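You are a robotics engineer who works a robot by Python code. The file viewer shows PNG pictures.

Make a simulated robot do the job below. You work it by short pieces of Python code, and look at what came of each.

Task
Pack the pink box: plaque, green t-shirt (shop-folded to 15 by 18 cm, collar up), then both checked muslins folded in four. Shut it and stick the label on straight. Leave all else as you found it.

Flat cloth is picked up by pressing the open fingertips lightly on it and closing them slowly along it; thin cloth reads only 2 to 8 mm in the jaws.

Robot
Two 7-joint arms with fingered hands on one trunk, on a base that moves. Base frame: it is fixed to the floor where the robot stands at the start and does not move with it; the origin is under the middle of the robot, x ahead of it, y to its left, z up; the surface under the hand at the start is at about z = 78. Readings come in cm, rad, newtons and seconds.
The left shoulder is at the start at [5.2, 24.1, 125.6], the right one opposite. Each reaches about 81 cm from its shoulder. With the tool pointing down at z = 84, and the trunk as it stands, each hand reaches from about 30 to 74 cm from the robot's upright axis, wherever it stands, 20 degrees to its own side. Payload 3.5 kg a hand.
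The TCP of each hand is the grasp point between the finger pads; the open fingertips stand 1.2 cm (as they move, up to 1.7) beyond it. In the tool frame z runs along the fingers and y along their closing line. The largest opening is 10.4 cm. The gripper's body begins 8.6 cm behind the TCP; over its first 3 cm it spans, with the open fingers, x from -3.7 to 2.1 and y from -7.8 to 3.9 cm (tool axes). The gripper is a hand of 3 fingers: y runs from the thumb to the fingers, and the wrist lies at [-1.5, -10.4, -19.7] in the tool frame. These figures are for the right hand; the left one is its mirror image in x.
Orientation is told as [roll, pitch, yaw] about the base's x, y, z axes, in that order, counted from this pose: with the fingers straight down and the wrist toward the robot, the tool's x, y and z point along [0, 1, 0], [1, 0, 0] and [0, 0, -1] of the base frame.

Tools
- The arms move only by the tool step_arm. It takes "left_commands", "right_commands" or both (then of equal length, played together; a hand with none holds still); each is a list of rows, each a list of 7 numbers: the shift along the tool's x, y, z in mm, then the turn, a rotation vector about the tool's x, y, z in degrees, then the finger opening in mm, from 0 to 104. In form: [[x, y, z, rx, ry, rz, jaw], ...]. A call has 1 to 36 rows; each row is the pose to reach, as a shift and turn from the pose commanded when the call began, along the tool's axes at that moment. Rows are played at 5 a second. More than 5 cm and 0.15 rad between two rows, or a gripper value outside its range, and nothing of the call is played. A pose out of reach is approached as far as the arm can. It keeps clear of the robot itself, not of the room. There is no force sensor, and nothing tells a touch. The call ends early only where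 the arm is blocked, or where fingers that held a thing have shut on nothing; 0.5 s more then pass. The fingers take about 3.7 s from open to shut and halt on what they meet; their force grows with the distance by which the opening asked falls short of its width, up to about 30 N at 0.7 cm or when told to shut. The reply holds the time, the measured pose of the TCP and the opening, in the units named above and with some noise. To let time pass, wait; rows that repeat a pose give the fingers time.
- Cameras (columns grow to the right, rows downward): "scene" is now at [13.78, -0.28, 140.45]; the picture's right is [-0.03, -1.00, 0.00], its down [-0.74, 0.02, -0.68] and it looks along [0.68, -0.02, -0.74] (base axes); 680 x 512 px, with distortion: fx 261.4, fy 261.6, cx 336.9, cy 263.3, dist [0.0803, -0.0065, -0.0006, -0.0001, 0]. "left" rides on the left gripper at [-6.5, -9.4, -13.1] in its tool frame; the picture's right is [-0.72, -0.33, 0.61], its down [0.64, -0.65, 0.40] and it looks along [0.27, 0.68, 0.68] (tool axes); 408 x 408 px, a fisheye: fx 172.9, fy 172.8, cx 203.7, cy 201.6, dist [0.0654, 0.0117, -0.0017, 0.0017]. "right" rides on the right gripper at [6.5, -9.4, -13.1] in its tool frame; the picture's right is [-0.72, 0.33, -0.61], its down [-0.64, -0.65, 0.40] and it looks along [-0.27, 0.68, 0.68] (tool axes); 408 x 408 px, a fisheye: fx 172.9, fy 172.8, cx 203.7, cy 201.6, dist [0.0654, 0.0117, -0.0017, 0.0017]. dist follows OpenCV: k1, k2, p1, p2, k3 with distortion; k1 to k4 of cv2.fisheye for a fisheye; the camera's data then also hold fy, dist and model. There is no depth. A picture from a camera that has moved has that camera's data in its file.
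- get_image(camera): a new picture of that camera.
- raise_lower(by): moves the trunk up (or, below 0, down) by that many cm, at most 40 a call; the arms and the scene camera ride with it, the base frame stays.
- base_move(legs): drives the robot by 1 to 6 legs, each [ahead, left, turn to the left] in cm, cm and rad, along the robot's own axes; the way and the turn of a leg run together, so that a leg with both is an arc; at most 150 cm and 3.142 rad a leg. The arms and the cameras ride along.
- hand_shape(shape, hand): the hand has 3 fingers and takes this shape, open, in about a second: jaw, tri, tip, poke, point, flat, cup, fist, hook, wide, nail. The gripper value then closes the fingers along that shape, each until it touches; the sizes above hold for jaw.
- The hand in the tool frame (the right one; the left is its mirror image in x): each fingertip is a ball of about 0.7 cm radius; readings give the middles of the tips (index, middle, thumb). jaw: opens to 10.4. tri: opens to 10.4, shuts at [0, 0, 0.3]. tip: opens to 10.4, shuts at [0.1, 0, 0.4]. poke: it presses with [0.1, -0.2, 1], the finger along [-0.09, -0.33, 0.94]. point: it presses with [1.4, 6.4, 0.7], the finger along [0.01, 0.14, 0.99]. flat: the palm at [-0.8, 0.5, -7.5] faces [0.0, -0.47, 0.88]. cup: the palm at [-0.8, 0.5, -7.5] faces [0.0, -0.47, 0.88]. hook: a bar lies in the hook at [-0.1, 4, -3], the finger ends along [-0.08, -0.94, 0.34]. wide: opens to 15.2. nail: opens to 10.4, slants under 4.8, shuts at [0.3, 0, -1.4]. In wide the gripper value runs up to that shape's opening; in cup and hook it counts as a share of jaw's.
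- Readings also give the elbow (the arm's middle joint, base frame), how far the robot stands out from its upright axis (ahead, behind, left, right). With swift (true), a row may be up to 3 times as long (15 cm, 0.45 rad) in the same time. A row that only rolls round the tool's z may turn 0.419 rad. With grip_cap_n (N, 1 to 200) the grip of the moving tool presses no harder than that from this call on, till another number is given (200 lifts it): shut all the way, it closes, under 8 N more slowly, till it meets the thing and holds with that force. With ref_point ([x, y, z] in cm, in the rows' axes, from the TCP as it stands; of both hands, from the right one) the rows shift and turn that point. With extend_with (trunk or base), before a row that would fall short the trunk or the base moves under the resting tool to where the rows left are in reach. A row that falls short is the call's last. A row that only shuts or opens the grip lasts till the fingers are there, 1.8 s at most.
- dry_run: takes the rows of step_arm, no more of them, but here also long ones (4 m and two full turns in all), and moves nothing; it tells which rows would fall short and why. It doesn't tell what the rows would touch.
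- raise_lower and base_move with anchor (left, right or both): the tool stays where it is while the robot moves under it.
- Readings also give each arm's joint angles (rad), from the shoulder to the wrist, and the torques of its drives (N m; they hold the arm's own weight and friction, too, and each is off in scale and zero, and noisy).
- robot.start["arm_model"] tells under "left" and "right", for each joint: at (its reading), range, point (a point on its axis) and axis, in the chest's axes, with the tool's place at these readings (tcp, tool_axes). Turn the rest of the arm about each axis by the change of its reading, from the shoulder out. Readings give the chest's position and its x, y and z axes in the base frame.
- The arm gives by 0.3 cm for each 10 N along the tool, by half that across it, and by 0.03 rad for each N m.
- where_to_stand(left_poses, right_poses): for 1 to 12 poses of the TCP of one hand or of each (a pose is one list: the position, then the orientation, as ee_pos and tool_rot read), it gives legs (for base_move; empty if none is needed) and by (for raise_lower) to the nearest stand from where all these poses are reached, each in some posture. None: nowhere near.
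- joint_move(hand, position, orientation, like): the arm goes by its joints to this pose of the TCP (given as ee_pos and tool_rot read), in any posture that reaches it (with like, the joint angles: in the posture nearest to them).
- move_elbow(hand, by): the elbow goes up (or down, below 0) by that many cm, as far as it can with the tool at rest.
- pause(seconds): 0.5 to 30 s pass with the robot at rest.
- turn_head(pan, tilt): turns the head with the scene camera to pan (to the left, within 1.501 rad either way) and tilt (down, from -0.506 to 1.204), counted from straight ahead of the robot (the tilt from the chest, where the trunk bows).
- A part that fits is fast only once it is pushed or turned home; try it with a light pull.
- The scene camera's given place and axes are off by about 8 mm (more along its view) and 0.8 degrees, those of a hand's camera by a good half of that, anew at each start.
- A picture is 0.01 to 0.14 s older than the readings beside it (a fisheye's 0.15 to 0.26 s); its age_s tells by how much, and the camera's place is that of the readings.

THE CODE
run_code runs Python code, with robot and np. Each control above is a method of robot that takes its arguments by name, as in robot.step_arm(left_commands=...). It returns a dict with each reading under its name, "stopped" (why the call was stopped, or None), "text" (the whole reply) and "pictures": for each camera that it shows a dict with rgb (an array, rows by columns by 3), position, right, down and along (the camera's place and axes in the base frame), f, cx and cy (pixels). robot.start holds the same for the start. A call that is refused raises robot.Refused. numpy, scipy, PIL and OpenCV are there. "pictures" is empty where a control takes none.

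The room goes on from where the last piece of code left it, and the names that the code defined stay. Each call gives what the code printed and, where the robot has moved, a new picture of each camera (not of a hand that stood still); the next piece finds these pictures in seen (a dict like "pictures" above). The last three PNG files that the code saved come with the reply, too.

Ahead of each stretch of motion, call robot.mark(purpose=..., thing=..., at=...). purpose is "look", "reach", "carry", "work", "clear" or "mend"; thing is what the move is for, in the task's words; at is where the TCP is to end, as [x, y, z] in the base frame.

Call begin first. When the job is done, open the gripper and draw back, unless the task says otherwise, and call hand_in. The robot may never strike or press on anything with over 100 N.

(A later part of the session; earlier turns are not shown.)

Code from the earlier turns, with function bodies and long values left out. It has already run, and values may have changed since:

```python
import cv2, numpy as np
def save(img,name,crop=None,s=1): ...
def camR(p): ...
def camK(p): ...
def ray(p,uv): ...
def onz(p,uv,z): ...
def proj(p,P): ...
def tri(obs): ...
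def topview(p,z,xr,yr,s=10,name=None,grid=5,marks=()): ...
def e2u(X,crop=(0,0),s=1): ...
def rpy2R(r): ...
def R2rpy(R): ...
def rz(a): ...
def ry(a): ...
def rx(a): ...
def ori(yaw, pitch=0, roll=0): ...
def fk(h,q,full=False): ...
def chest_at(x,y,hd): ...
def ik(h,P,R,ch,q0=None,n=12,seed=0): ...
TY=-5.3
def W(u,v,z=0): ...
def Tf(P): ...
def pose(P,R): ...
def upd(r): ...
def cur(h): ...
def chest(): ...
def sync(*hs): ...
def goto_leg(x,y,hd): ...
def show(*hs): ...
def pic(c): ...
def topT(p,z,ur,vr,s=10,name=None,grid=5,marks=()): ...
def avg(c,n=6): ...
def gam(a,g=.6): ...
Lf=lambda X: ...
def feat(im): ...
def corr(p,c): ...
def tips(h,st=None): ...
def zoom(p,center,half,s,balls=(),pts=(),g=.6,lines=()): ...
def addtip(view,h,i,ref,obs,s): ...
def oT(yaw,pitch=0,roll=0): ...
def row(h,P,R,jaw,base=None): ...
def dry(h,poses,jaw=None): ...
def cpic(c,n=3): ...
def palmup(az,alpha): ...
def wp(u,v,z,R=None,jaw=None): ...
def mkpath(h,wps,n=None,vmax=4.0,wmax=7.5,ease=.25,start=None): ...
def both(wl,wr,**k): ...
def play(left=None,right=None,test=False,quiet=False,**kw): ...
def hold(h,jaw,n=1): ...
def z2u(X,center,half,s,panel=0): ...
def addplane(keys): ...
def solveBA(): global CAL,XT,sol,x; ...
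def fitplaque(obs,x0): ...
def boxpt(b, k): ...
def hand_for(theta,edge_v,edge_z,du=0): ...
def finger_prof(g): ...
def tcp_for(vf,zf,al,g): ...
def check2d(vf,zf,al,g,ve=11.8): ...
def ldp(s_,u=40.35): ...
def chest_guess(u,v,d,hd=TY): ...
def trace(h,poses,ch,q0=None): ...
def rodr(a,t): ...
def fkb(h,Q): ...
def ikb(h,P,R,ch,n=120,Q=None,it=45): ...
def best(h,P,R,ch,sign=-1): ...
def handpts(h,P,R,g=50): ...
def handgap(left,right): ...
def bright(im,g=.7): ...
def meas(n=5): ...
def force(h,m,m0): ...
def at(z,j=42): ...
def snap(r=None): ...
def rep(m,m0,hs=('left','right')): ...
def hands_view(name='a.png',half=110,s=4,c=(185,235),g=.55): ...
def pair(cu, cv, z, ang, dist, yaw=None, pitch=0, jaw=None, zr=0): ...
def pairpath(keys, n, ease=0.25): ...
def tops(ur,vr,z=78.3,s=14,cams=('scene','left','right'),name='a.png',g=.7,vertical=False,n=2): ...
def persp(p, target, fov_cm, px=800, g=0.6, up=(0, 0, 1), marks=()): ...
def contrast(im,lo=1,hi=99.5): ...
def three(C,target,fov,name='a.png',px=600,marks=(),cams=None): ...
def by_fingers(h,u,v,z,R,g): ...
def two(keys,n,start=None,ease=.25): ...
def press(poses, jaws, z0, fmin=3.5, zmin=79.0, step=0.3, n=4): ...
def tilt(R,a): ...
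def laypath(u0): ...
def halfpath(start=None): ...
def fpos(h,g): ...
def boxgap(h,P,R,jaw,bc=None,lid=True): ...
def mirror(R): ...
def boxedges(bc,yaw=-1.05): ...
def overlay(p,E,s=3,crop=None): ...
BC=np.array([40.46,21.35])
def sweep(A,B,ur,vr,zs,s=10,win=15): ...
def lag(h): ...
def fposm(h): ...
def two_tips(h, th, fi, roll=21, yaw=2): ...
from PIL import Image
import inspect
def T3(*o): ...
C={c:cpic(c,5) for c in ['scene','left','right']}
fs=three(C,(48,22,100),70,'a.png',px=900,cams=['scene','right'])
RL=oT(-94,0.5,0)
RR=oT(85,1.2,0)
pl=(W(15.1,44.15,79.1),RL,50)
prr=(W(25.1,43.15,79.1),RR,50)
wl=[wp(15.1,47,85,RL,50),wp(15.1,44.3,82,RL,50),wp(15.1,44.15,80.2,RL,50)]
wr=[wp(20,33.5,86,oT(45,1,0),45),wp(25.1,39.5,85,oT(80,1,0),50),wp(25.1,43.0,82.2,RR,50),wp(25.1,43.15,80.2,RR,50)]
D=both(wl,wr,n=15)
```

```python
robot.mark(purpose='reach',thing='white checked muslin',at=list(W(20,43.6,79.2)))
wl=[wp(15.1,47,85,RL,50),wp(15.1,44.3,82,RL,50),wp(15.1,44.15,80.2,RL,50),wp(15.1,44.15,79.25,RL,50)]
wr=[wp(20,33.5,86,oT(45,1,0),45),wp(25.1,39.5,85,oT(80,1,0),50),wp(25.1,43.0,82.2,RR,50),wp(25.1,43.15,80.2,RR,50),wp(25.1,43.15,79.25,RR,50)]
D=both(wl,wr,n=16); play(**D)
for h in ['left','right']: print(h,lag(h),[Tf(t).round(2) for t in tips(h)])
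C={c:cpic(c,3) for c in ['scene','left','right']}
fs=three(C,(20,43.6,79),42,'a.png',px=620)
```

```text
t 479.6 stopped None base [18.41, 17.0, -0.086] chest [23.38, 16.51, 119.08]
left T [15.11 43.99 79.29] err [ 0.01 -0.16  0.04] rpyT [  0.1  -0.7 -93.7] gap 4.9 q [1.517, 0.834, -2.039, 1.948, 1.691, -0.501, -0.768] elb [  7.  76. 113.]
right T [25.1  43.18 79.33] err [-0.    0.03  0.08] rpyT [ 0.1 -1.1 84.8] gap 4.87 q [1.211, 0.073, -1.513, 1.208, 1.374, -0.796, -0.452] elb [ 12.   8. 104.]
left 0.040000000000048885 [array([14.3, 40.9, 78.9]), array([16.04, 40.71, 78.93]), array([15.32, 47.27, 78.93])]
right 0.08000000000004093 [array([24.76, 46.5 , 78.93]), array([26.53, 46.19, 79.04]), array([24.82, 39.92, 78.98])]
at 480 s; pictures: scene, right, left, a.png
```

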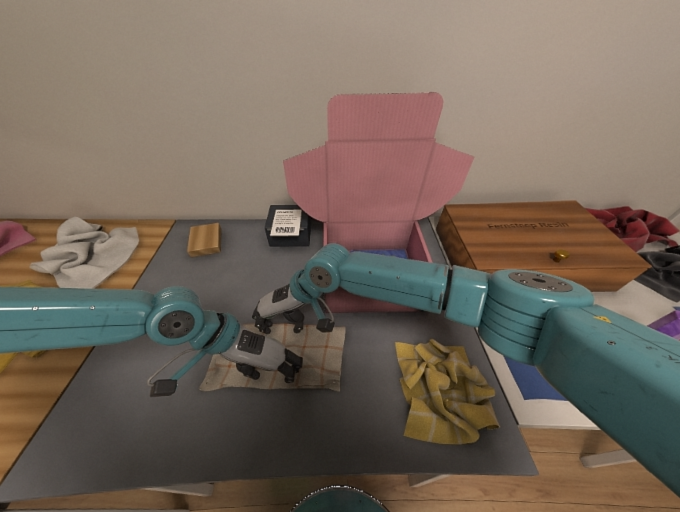

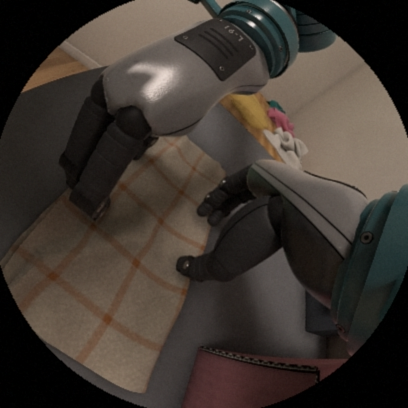

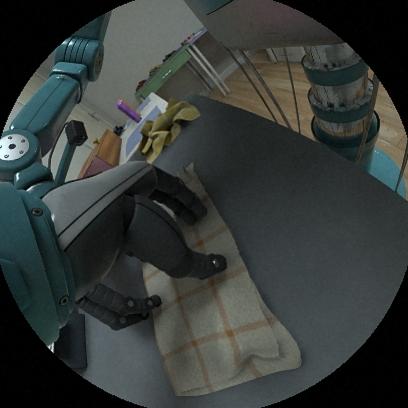

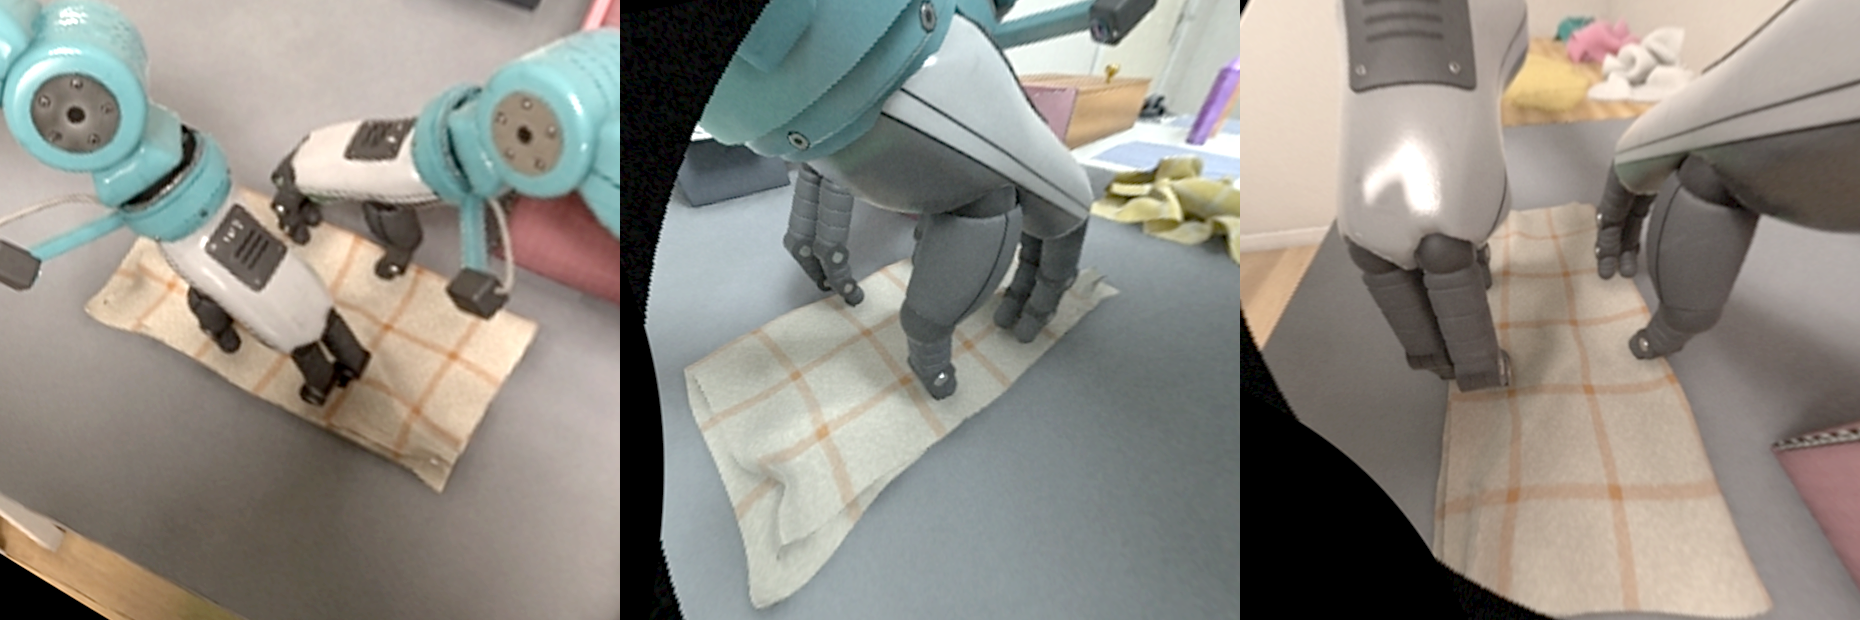

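```python
play(left=[(W(15.1,44.25,79.02),RL,50)],right=[(W(25.05,43.15,79.08),RR,50)],quiet=True)
print(lag('left'),lag('right'))
play(left=hold('left',0),right=hold('right',0))
for h in ['left','right']: print(h,lag(h),[Tf(t).round(2) for t in tips(h)])
C={c:cpic(c,3) for c in ['scene','left','right']}
fs=three(C,(20,43.6,79),42,'a.png',px=620)
```

```text
0.20000000000001705 0.22000000000001307
t 483.1 stopped None base [18.41, 17.0, -0.086] chest [23.34, 16.49, 119.08]
left T [15.2  44.03 79.3 ] err [ 0.1  -0.22  0.28] rpyT [  0.2  -0.8 -93.7] gap 0.0 q [1.515, 0.836, -2.035, 1.944, 1.693, -0.501, -0.775] elb [  7.  76. 113.]
right T [25.   43.25 79.35] err [-0.05  0.1   0.27] rpyT [ 0.1 -1.2 84.8] gap 0.0 q [1.211, 0.072, -1.513, 1.21, 1.372, -0.796, -0.449] elb [ 12.   8. 104.]
left 0.28000000000001535 [array([14.38, 43.97, 78.81]), array([16.4 , 43.82, 78.91]), array([15.28, 45.33, 78.84])]
right 0.27000000000001023 [array([24.65, 43.38, 79.07]), array([26.17, 43.17, 78.92]), array([24.87, 42.05, 78.84])]
at 483 s; pictures: scene, right, left, a.png
```

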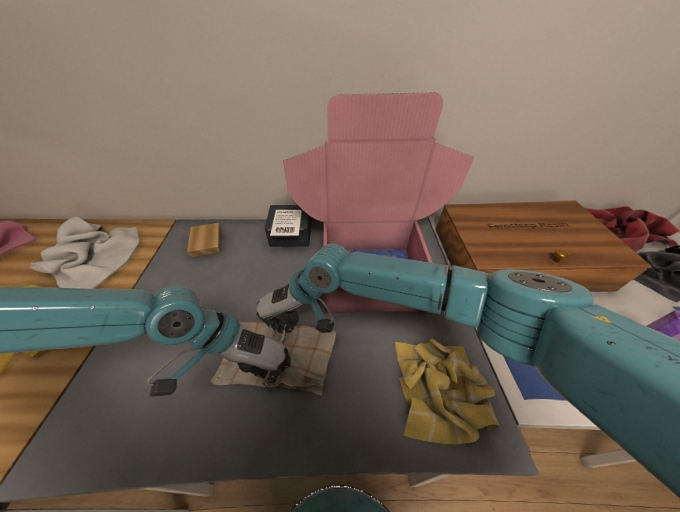

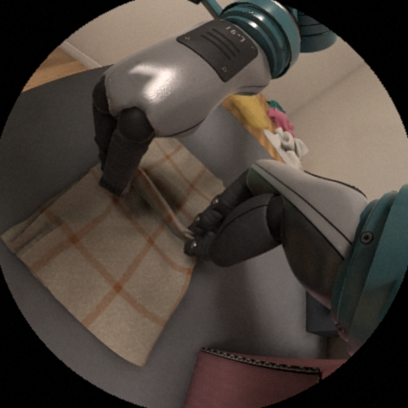

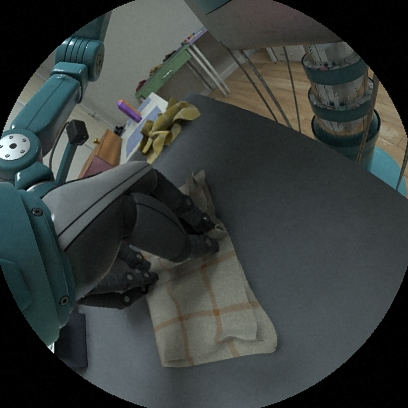

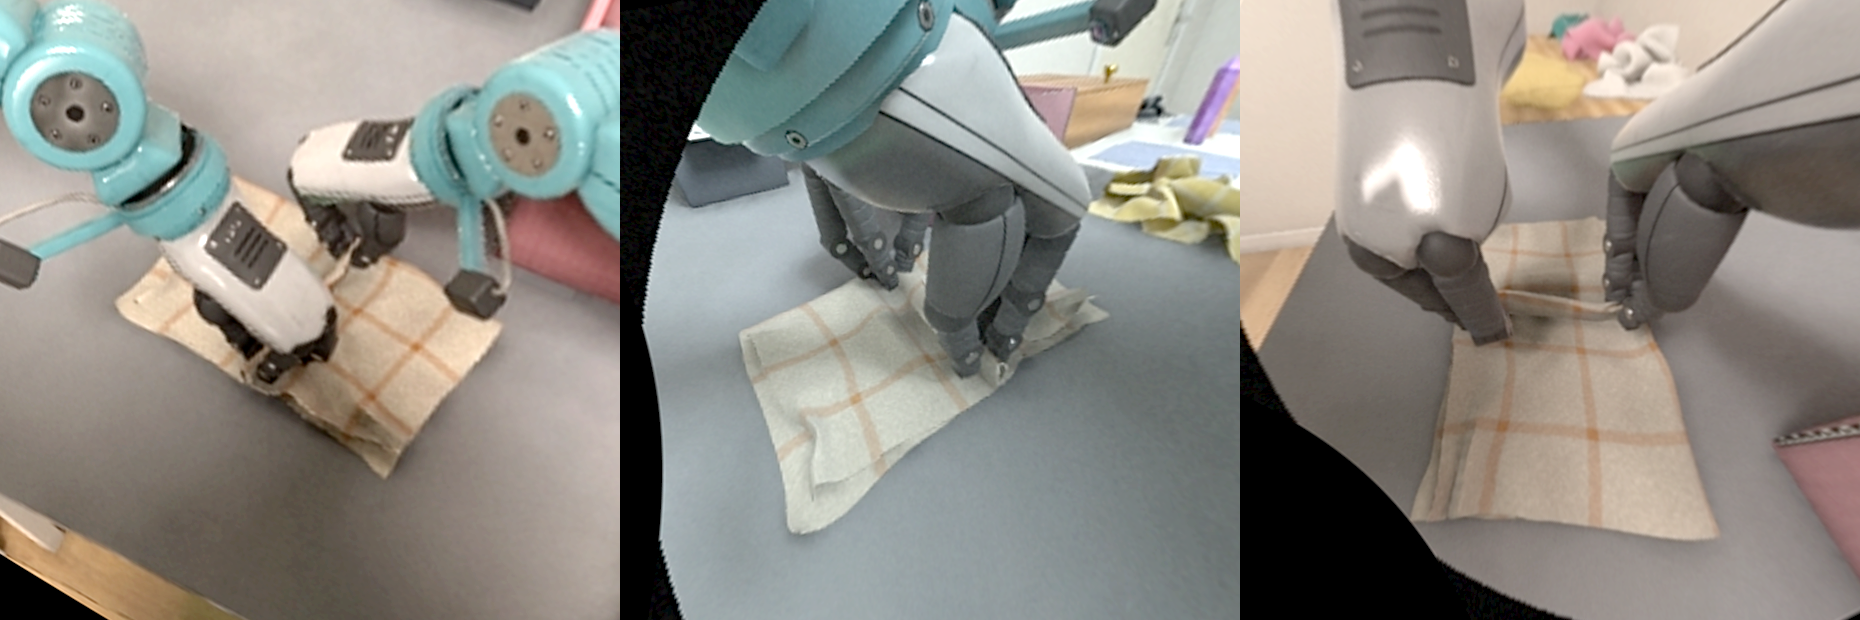

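```python
robot.mark(purpose='work',thing='white checked muslin',at=list(W(22,43,95)))
D=both([wp(15.2,44.2,85,RL,0)],[wp(25.1,43.2,85,RR,0)],n=5); play(**D)
C={c:cpic(c,3) for c in ['scene','left','right']}
fs=three(C,(19,43.6,81),42,'a.png',px=620)
```

```text
t 484.7 stopped None base [18.41, 17.0, -0.086] chest [23.39, 16.52, 119.11]
left T [15.25 44.05 85.02] err [ 0.05 -0.15  0.02] rpyT [  0.1  -0.7 -93.8] gap 0.0 q [1.627, 0.899, -1.981, 2.061, 1.721, -0.609, -0.695] elb [  6.  78. 116.]
right T [25.02 43.24 85.  ] err [-0.08  0.04  0.  ] rpyT [ 0.2 -1.1 84.8] gap 0.0 q [1.316, 0.112, -1.497, 1.339, 1.389, -0.869, -0.333] elb [ 14.   7. 107.]
at 486 s; pictures: scene, right, left, a.png
```

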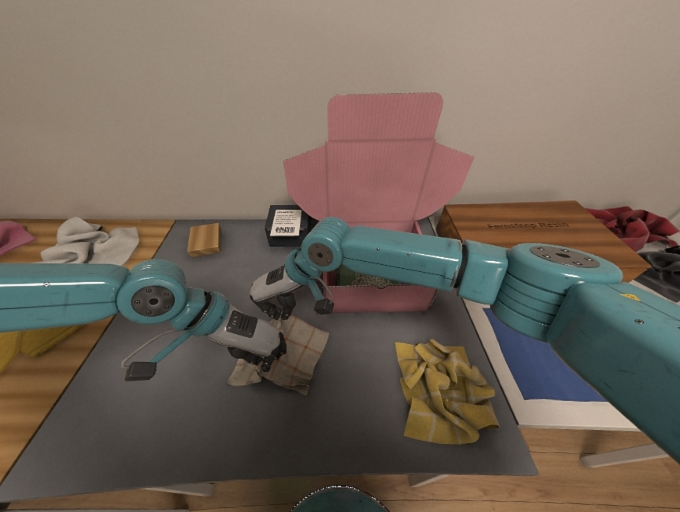

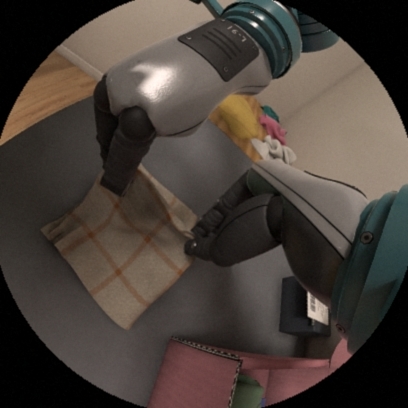

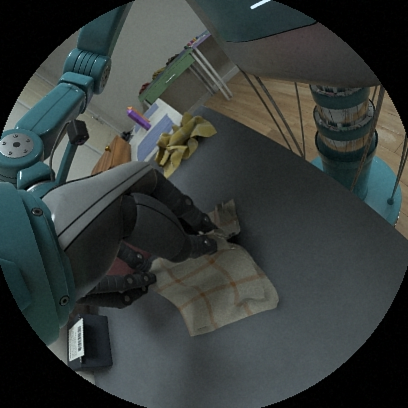

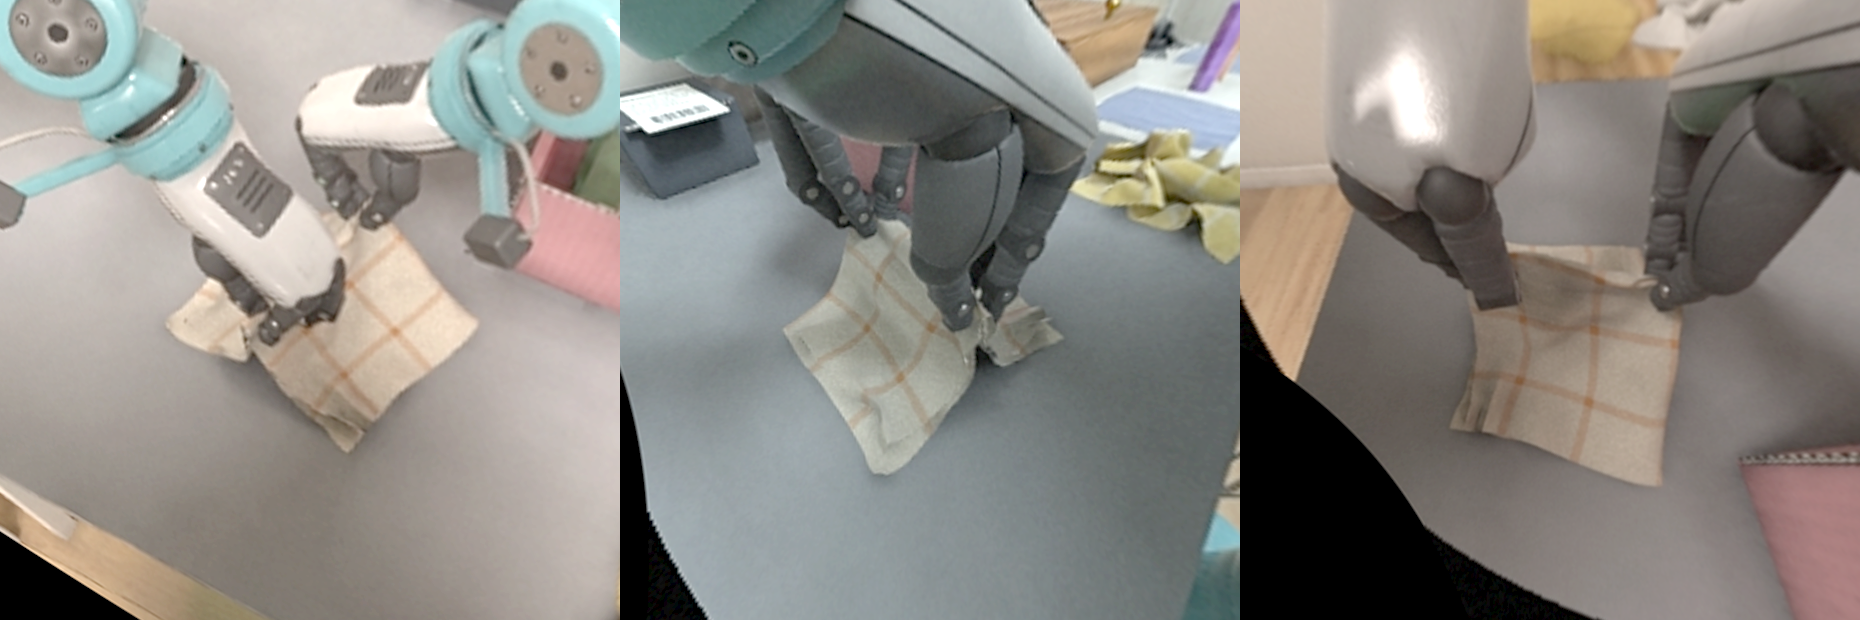

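```python
RLt=tilt(oT(-90,0,0),8); RRt=tilt(oT(87,0,0),8)
D=both([wp(15.6,44.1,93,RL,0),wp(19,42.5,100,oT(-92,0,0),0),wp(27,40,102.5,RLt,0)],[wp(25.6,43.3,93,RR,0),wp(29,42.2,100,oT(86,0,0),0),wp(37.05,40,102.5,RRt,0)],vmax=2.6)
print(len(D['left']),handgap(**D).min()); play(**D,test=True)
play(**D)
robot.mark(purpose='carry',thing='white checked muslin',at=list(W(39.8,17,83.7)))
b=W(-19,21); upd(robot.base_move(legs=[goto_leg(b[0],b[1],np.radians(TY))])); sync(); show()
C={c:cpic(c,3) for c in ['scene','left','right']}
fs=three(C,(35,29.5,96),50,'a.png',px=620)
```

```text
13 3.5
13 rows: every row is in reach
t 488.6 stopped None base [18.41, 17.0, -0.086] chest [23.39, 16.51, 119.13]
left T [ 27.04  39.83 102.64] err [ 0.04 -0.17  0.14] rpyT [  8.    0.  -90.2] gap 0.0 q [1.948, 0.707, -1.768, 1.794, 1.998, -0.876, -0.663] elb [ 10.  73. 124.]
right T [ 36.97  39.96 102.53] err [-0.08 -0.04  0.03] rpyT [-7.9 -0.4 86.8] gap 0.0 q [1.637, 0.021, -1.272, 0.953, 1.625, -1.164, -0.695] elb [ 16.  10. 117.]
t 490.4 stopped None base [19.9, 5.9, -0.105] chest [24.54, 5.52, 119.13]
left T [ 29.25  28.65 102.62] err [0. 0. 0.] rpyT [  8.1   0.  -90.7] gap 0.0 q [1.948, 0.709, -1.77, 1.798, 1.997, -0.874, -0.661] elb [ 12.  62. 124.]
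right T [ 39.21  28.7  102.57] err [0. 0. 0.] rpyT [-7.9 -0.5 86.3] gap 0.0 q [1.637, 0.021, -1.272, 0.951, 1.625, -1.164, -0.695] elb [ 18.  -1. 117.]
at 493 s; pictures: scene, right, left, a.png
```

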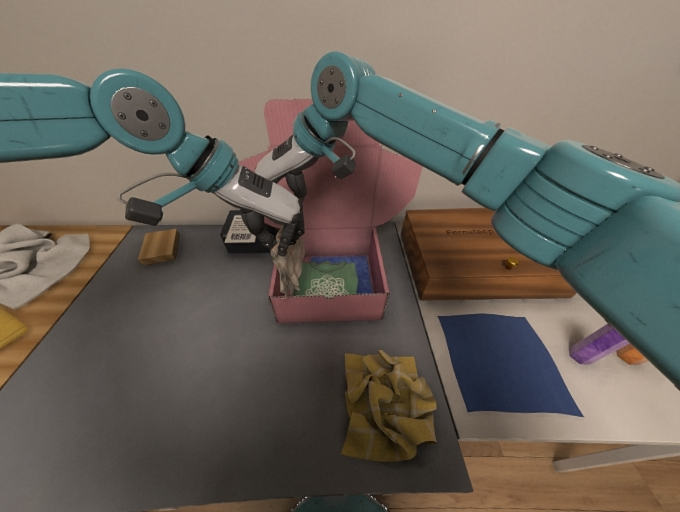

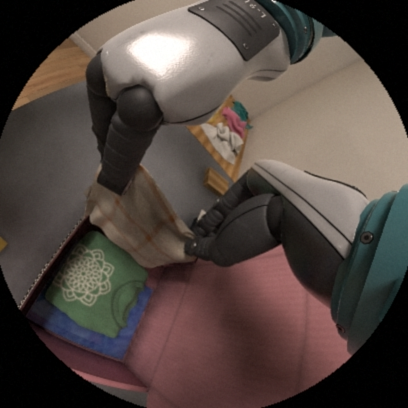

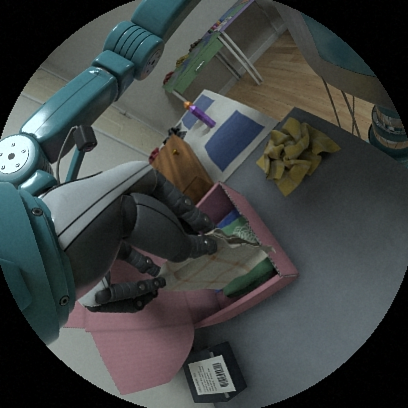

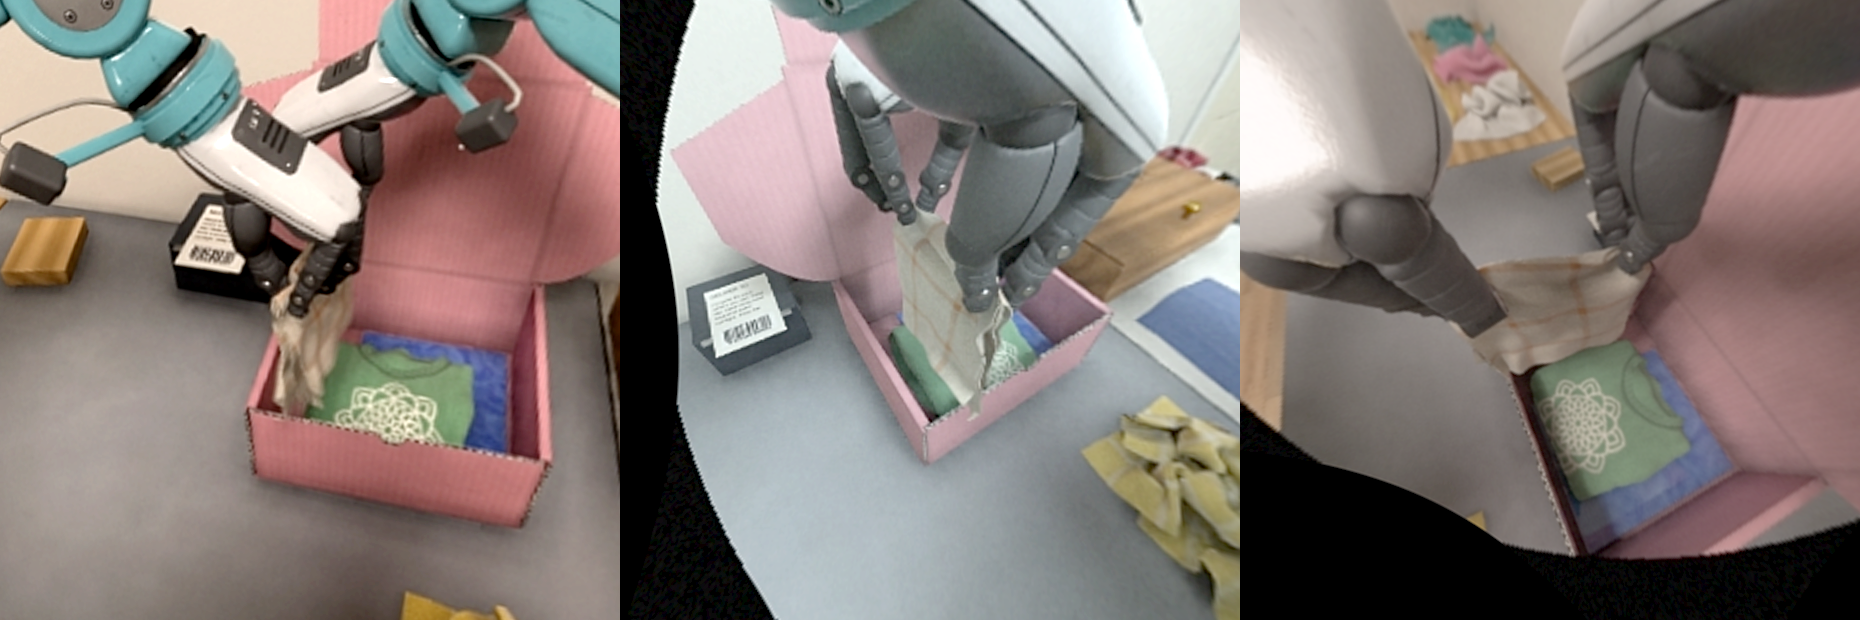

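```python
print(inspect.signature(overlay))
E=boxedges(BC)
def ov(C,target,fov,name='a.png',px=620,cams=None,E=None):
    E=boxedges(BC) if E is None else E
    C2={}
    for c in (cams or C):
        C2[c]=C[c]
    pts=[Tf(p) for e in E for p in e]
    return three(C2,target,fov,name,px,marks=pts)
try:
    fs=ov(C,(38,24,90),55)
except Exception as e: print(e)
```

```text
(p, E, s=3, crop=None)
at 493 s; pictures: a.png
```

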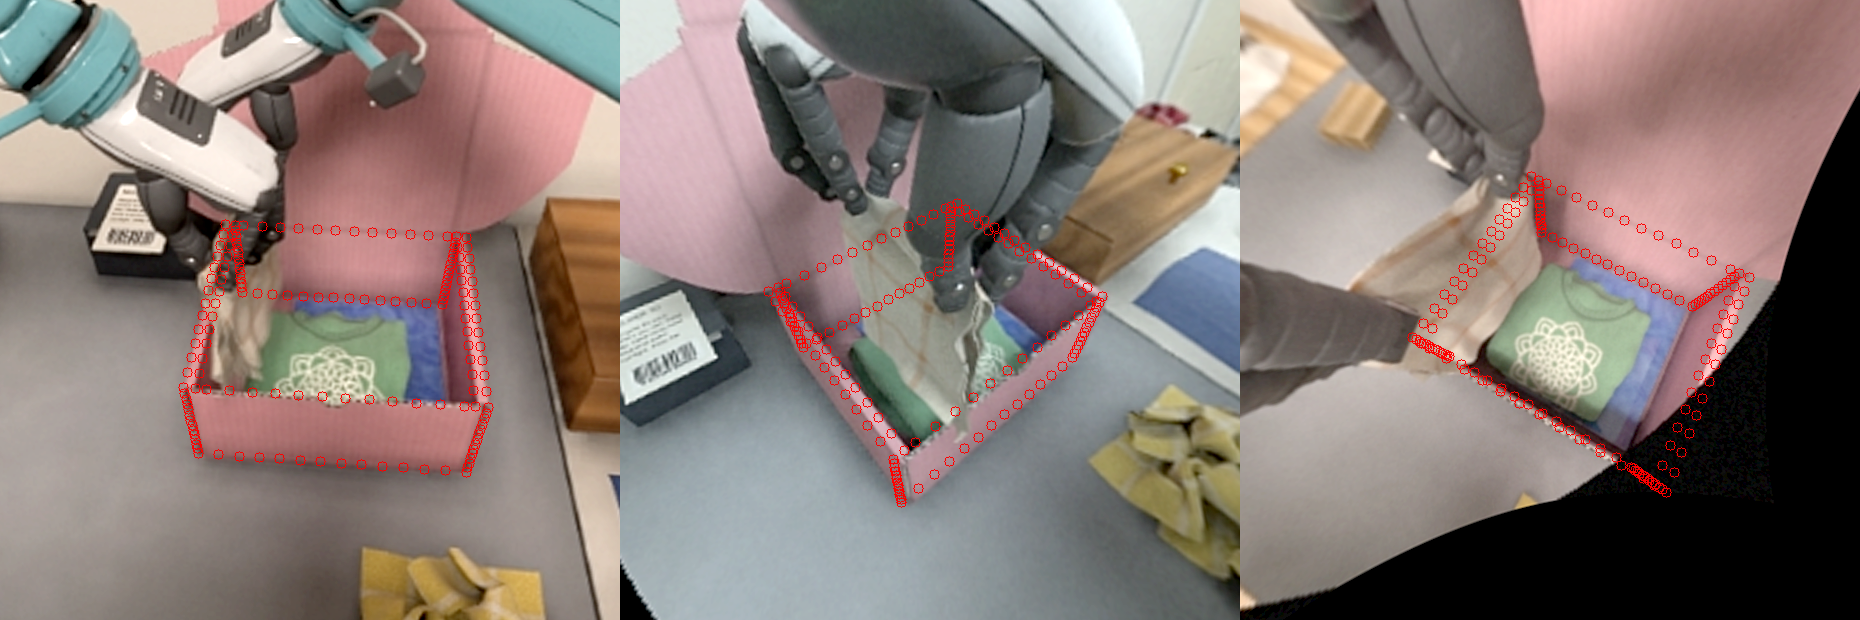

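```python
def pair(u,v,z,t,j=0,du=10.0):
    return wp(u,v,z,tilt(oT(-90,0,0),t),j), wp(u+du,v-.1,z,tilt(oT(87,0,0),t),j)
pts=[(33.8,29.6,100.5,13),(34.7,29.6,96,16),(34.7,28.4,93,18),(34.7,25.5,90.2,18),(34.7,21.5,86.6,18),(34.7,17.5,83.9,18)]
wl,wr=zip(*[pair(*p) for p in pts])
D=both(list(wl),list(wr),vmax=2.2)
print(len(D['left']),handgap(**D).min())
for h in D: print(h,np.array([boxgap(h,*r) for r in D[h]]).min(0))
play(**D,test=True)
```

```text
17 2.9
left [ 1.31  4.87  1.95 14.39]
right [4.79 4.26 2.27 4.38]
17 rows: every row is in reach
at 493 s; pictures: scene
```

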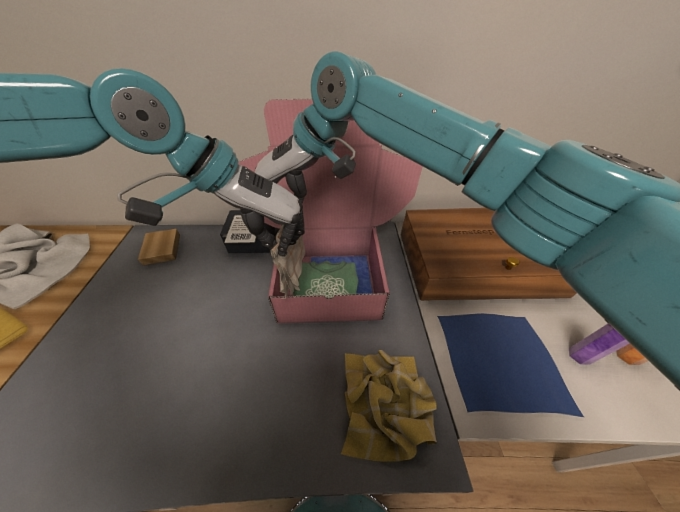

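```python
print([Tf(r[0]).round(1) for r in D['left']][8:13])
play(left=D['left'][:11],right=D['right'][:11])
C={c:cpic(c,3) for c in ['scene','left','right']}
fs=three(C,(38,26,85),40,'a.png',px=620)
```

```text
[array([34.7, 27.3, 91.8]), array([34.7, 25.7, 90.4]), array([34.7, 24.1, 88.9]), array([34.7, 22.5, 87.5]), array([34.7, 20.9, 86.1])]
t 495.8 stopped None base [19.9, 5.85, -0.105] chest [24.51, 5.56, 119.21]
left T [34.79 24.17 89.01] err [0.09 0.03 0.1 ] rpyT [ 18.   -0.1 -90.1] gap 0.0 q [1.695, 0.501, -1.906, 1.593, 1.655, -0.524, -0.646] elb [ 16.  57. 118.]
right T [44.64 24.05 88.97] err [-0.06  0.01  0.06] rpyT [-18.   -0.9  87. ] gap 0.0 q [1.449, 0.073, -1.44, 0.815, 1.669, -0.826, -1.051] elb [ 17.  -3. 111.]
at 496 s; pictures: scene, right, left, a.png
```

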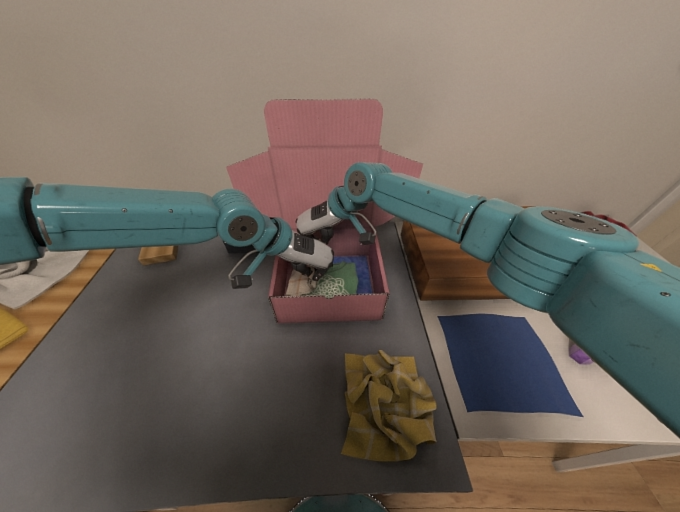

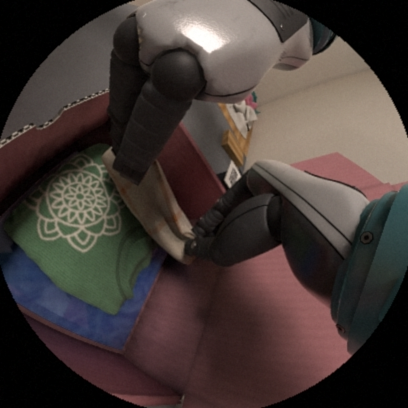

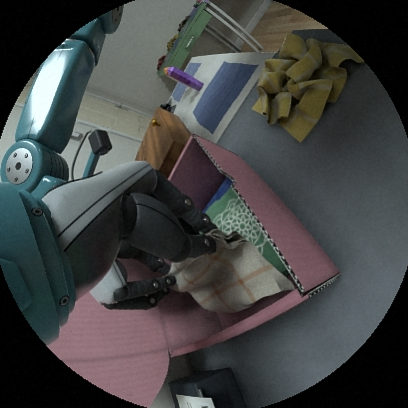

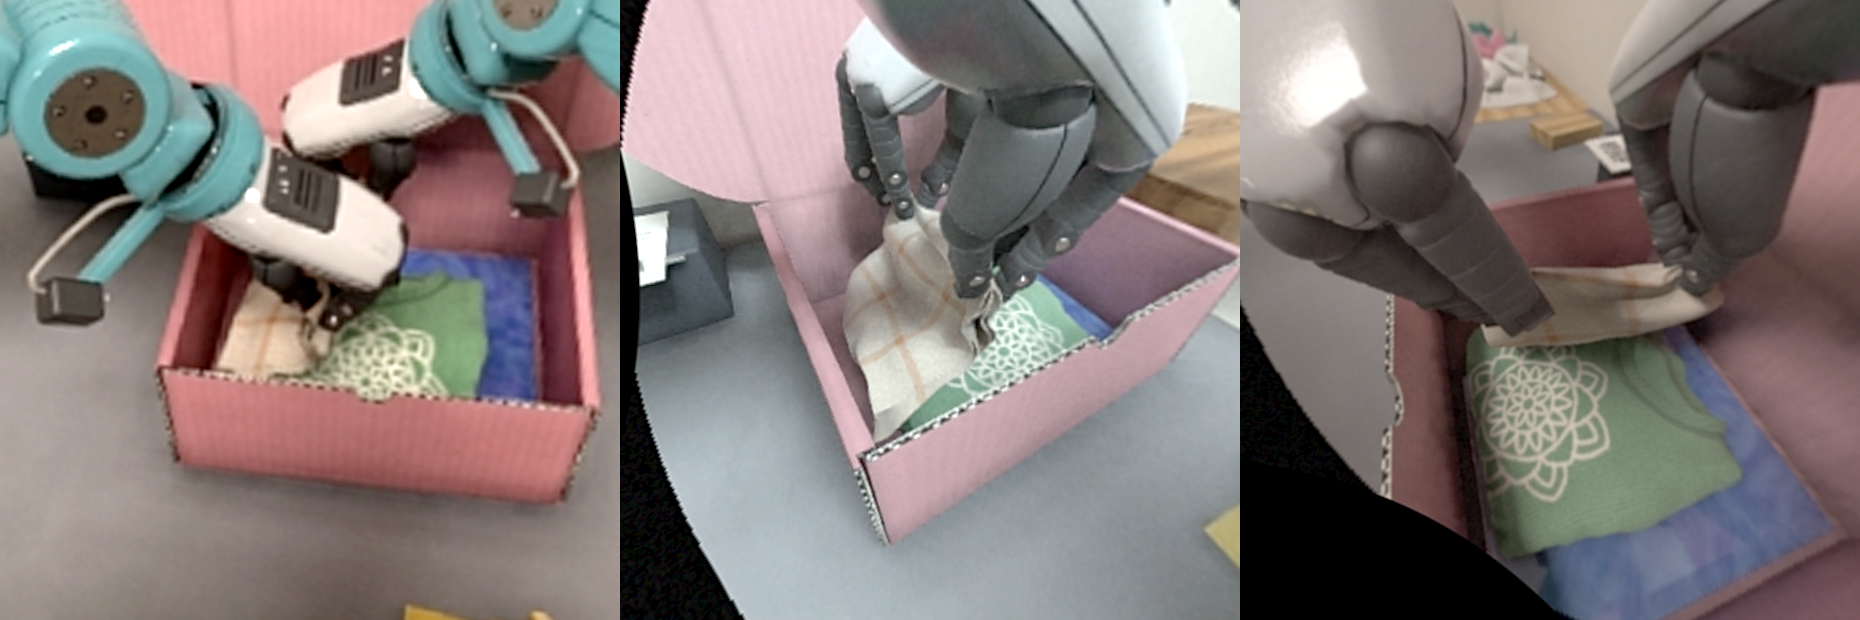

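```python
play(left=D['left'][11:],right=D['right'][11:])
C={c:cpic(c,3) for c in ['scene','left','right']}
fs=three(C,(38,22,84),40,'a.png',px=620)
topT(C['scene'],82.3,(26,54),(6,38),s=28,name='t.png',grid=2)
```

```text
t 497.7 stopped None base [19.9, 5.85, -0.105] chest [24.54, 5.53, 119.13]
left T [34.8  17.56 83.98] err [0.1  0.06 0.08] rpyT [ 18.   -0.1 -90.1] gap 0.0 q [1.602, 0.276, -1.948, 1.405, 1.557, -0.443, -0.532] elb [ 18.  50. 115.]
right T [44.68 17.46 83.89] err [-0.02  0.06 -0.01] rpyT [-17.9  -0.9  87. ] gap 0.0 q [1.339, 0.211, -1.388, 0.857, 1.689, -0.806, -1.208] elb [ 16.  -7. 108.]
at 498 s; pictures: scene, right, left, a.png, t.png
```

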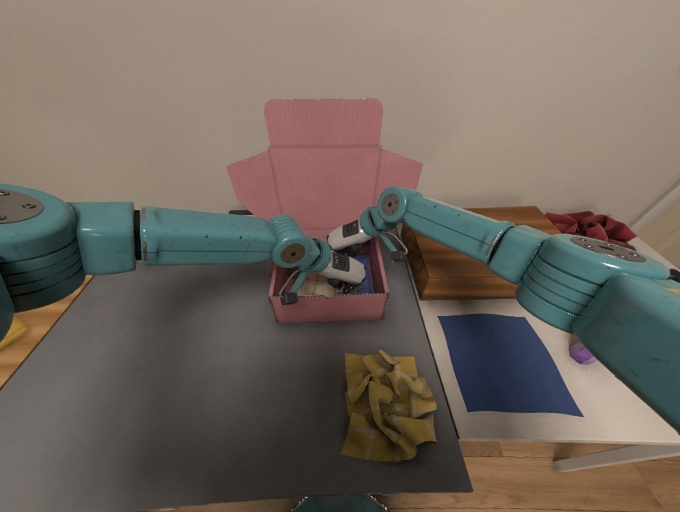

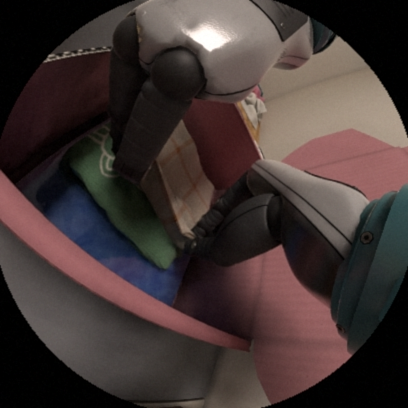

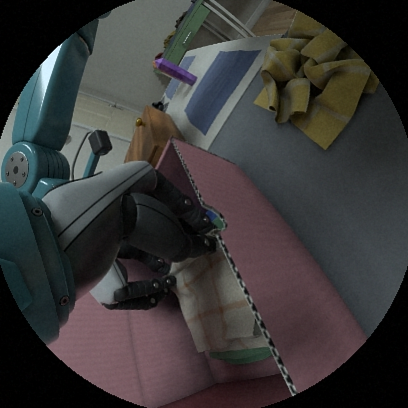

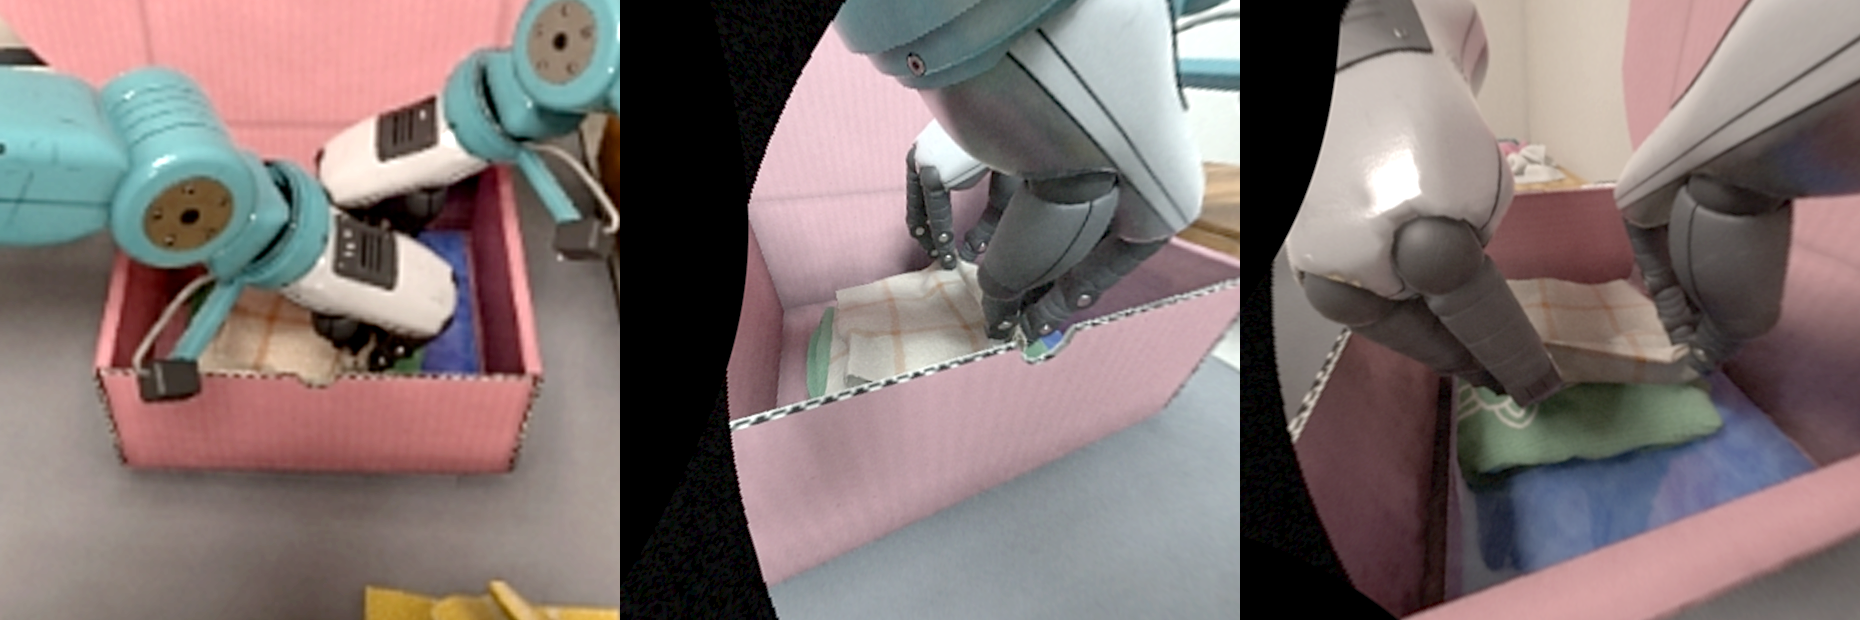

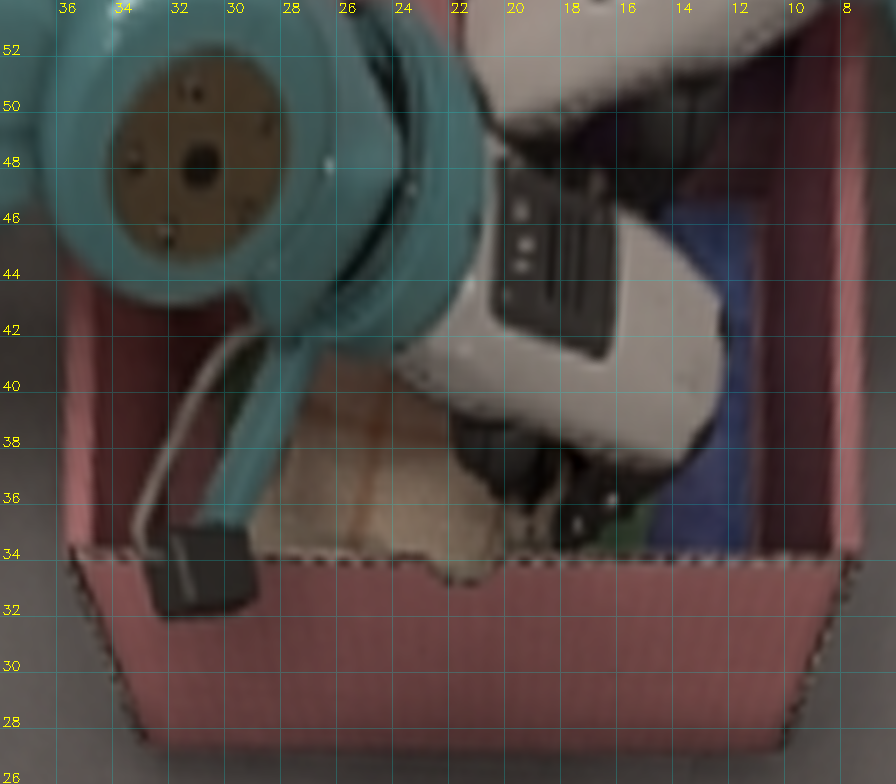

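```python
C={c:cpic(c,6) for c in ['scene','left']}
fs=three(C,(13,11,79),34,'a.png',px=900)
topT(C['scene'],78.2,(0,28),(-2,26),s=34,name='t.png',grid=2)
Image.fromarray(contrast(np.array(Image.open('t.png').convert('RGB')))).save('t.png')
```

```text
at 498 s; pictures: a.png, t.png
```

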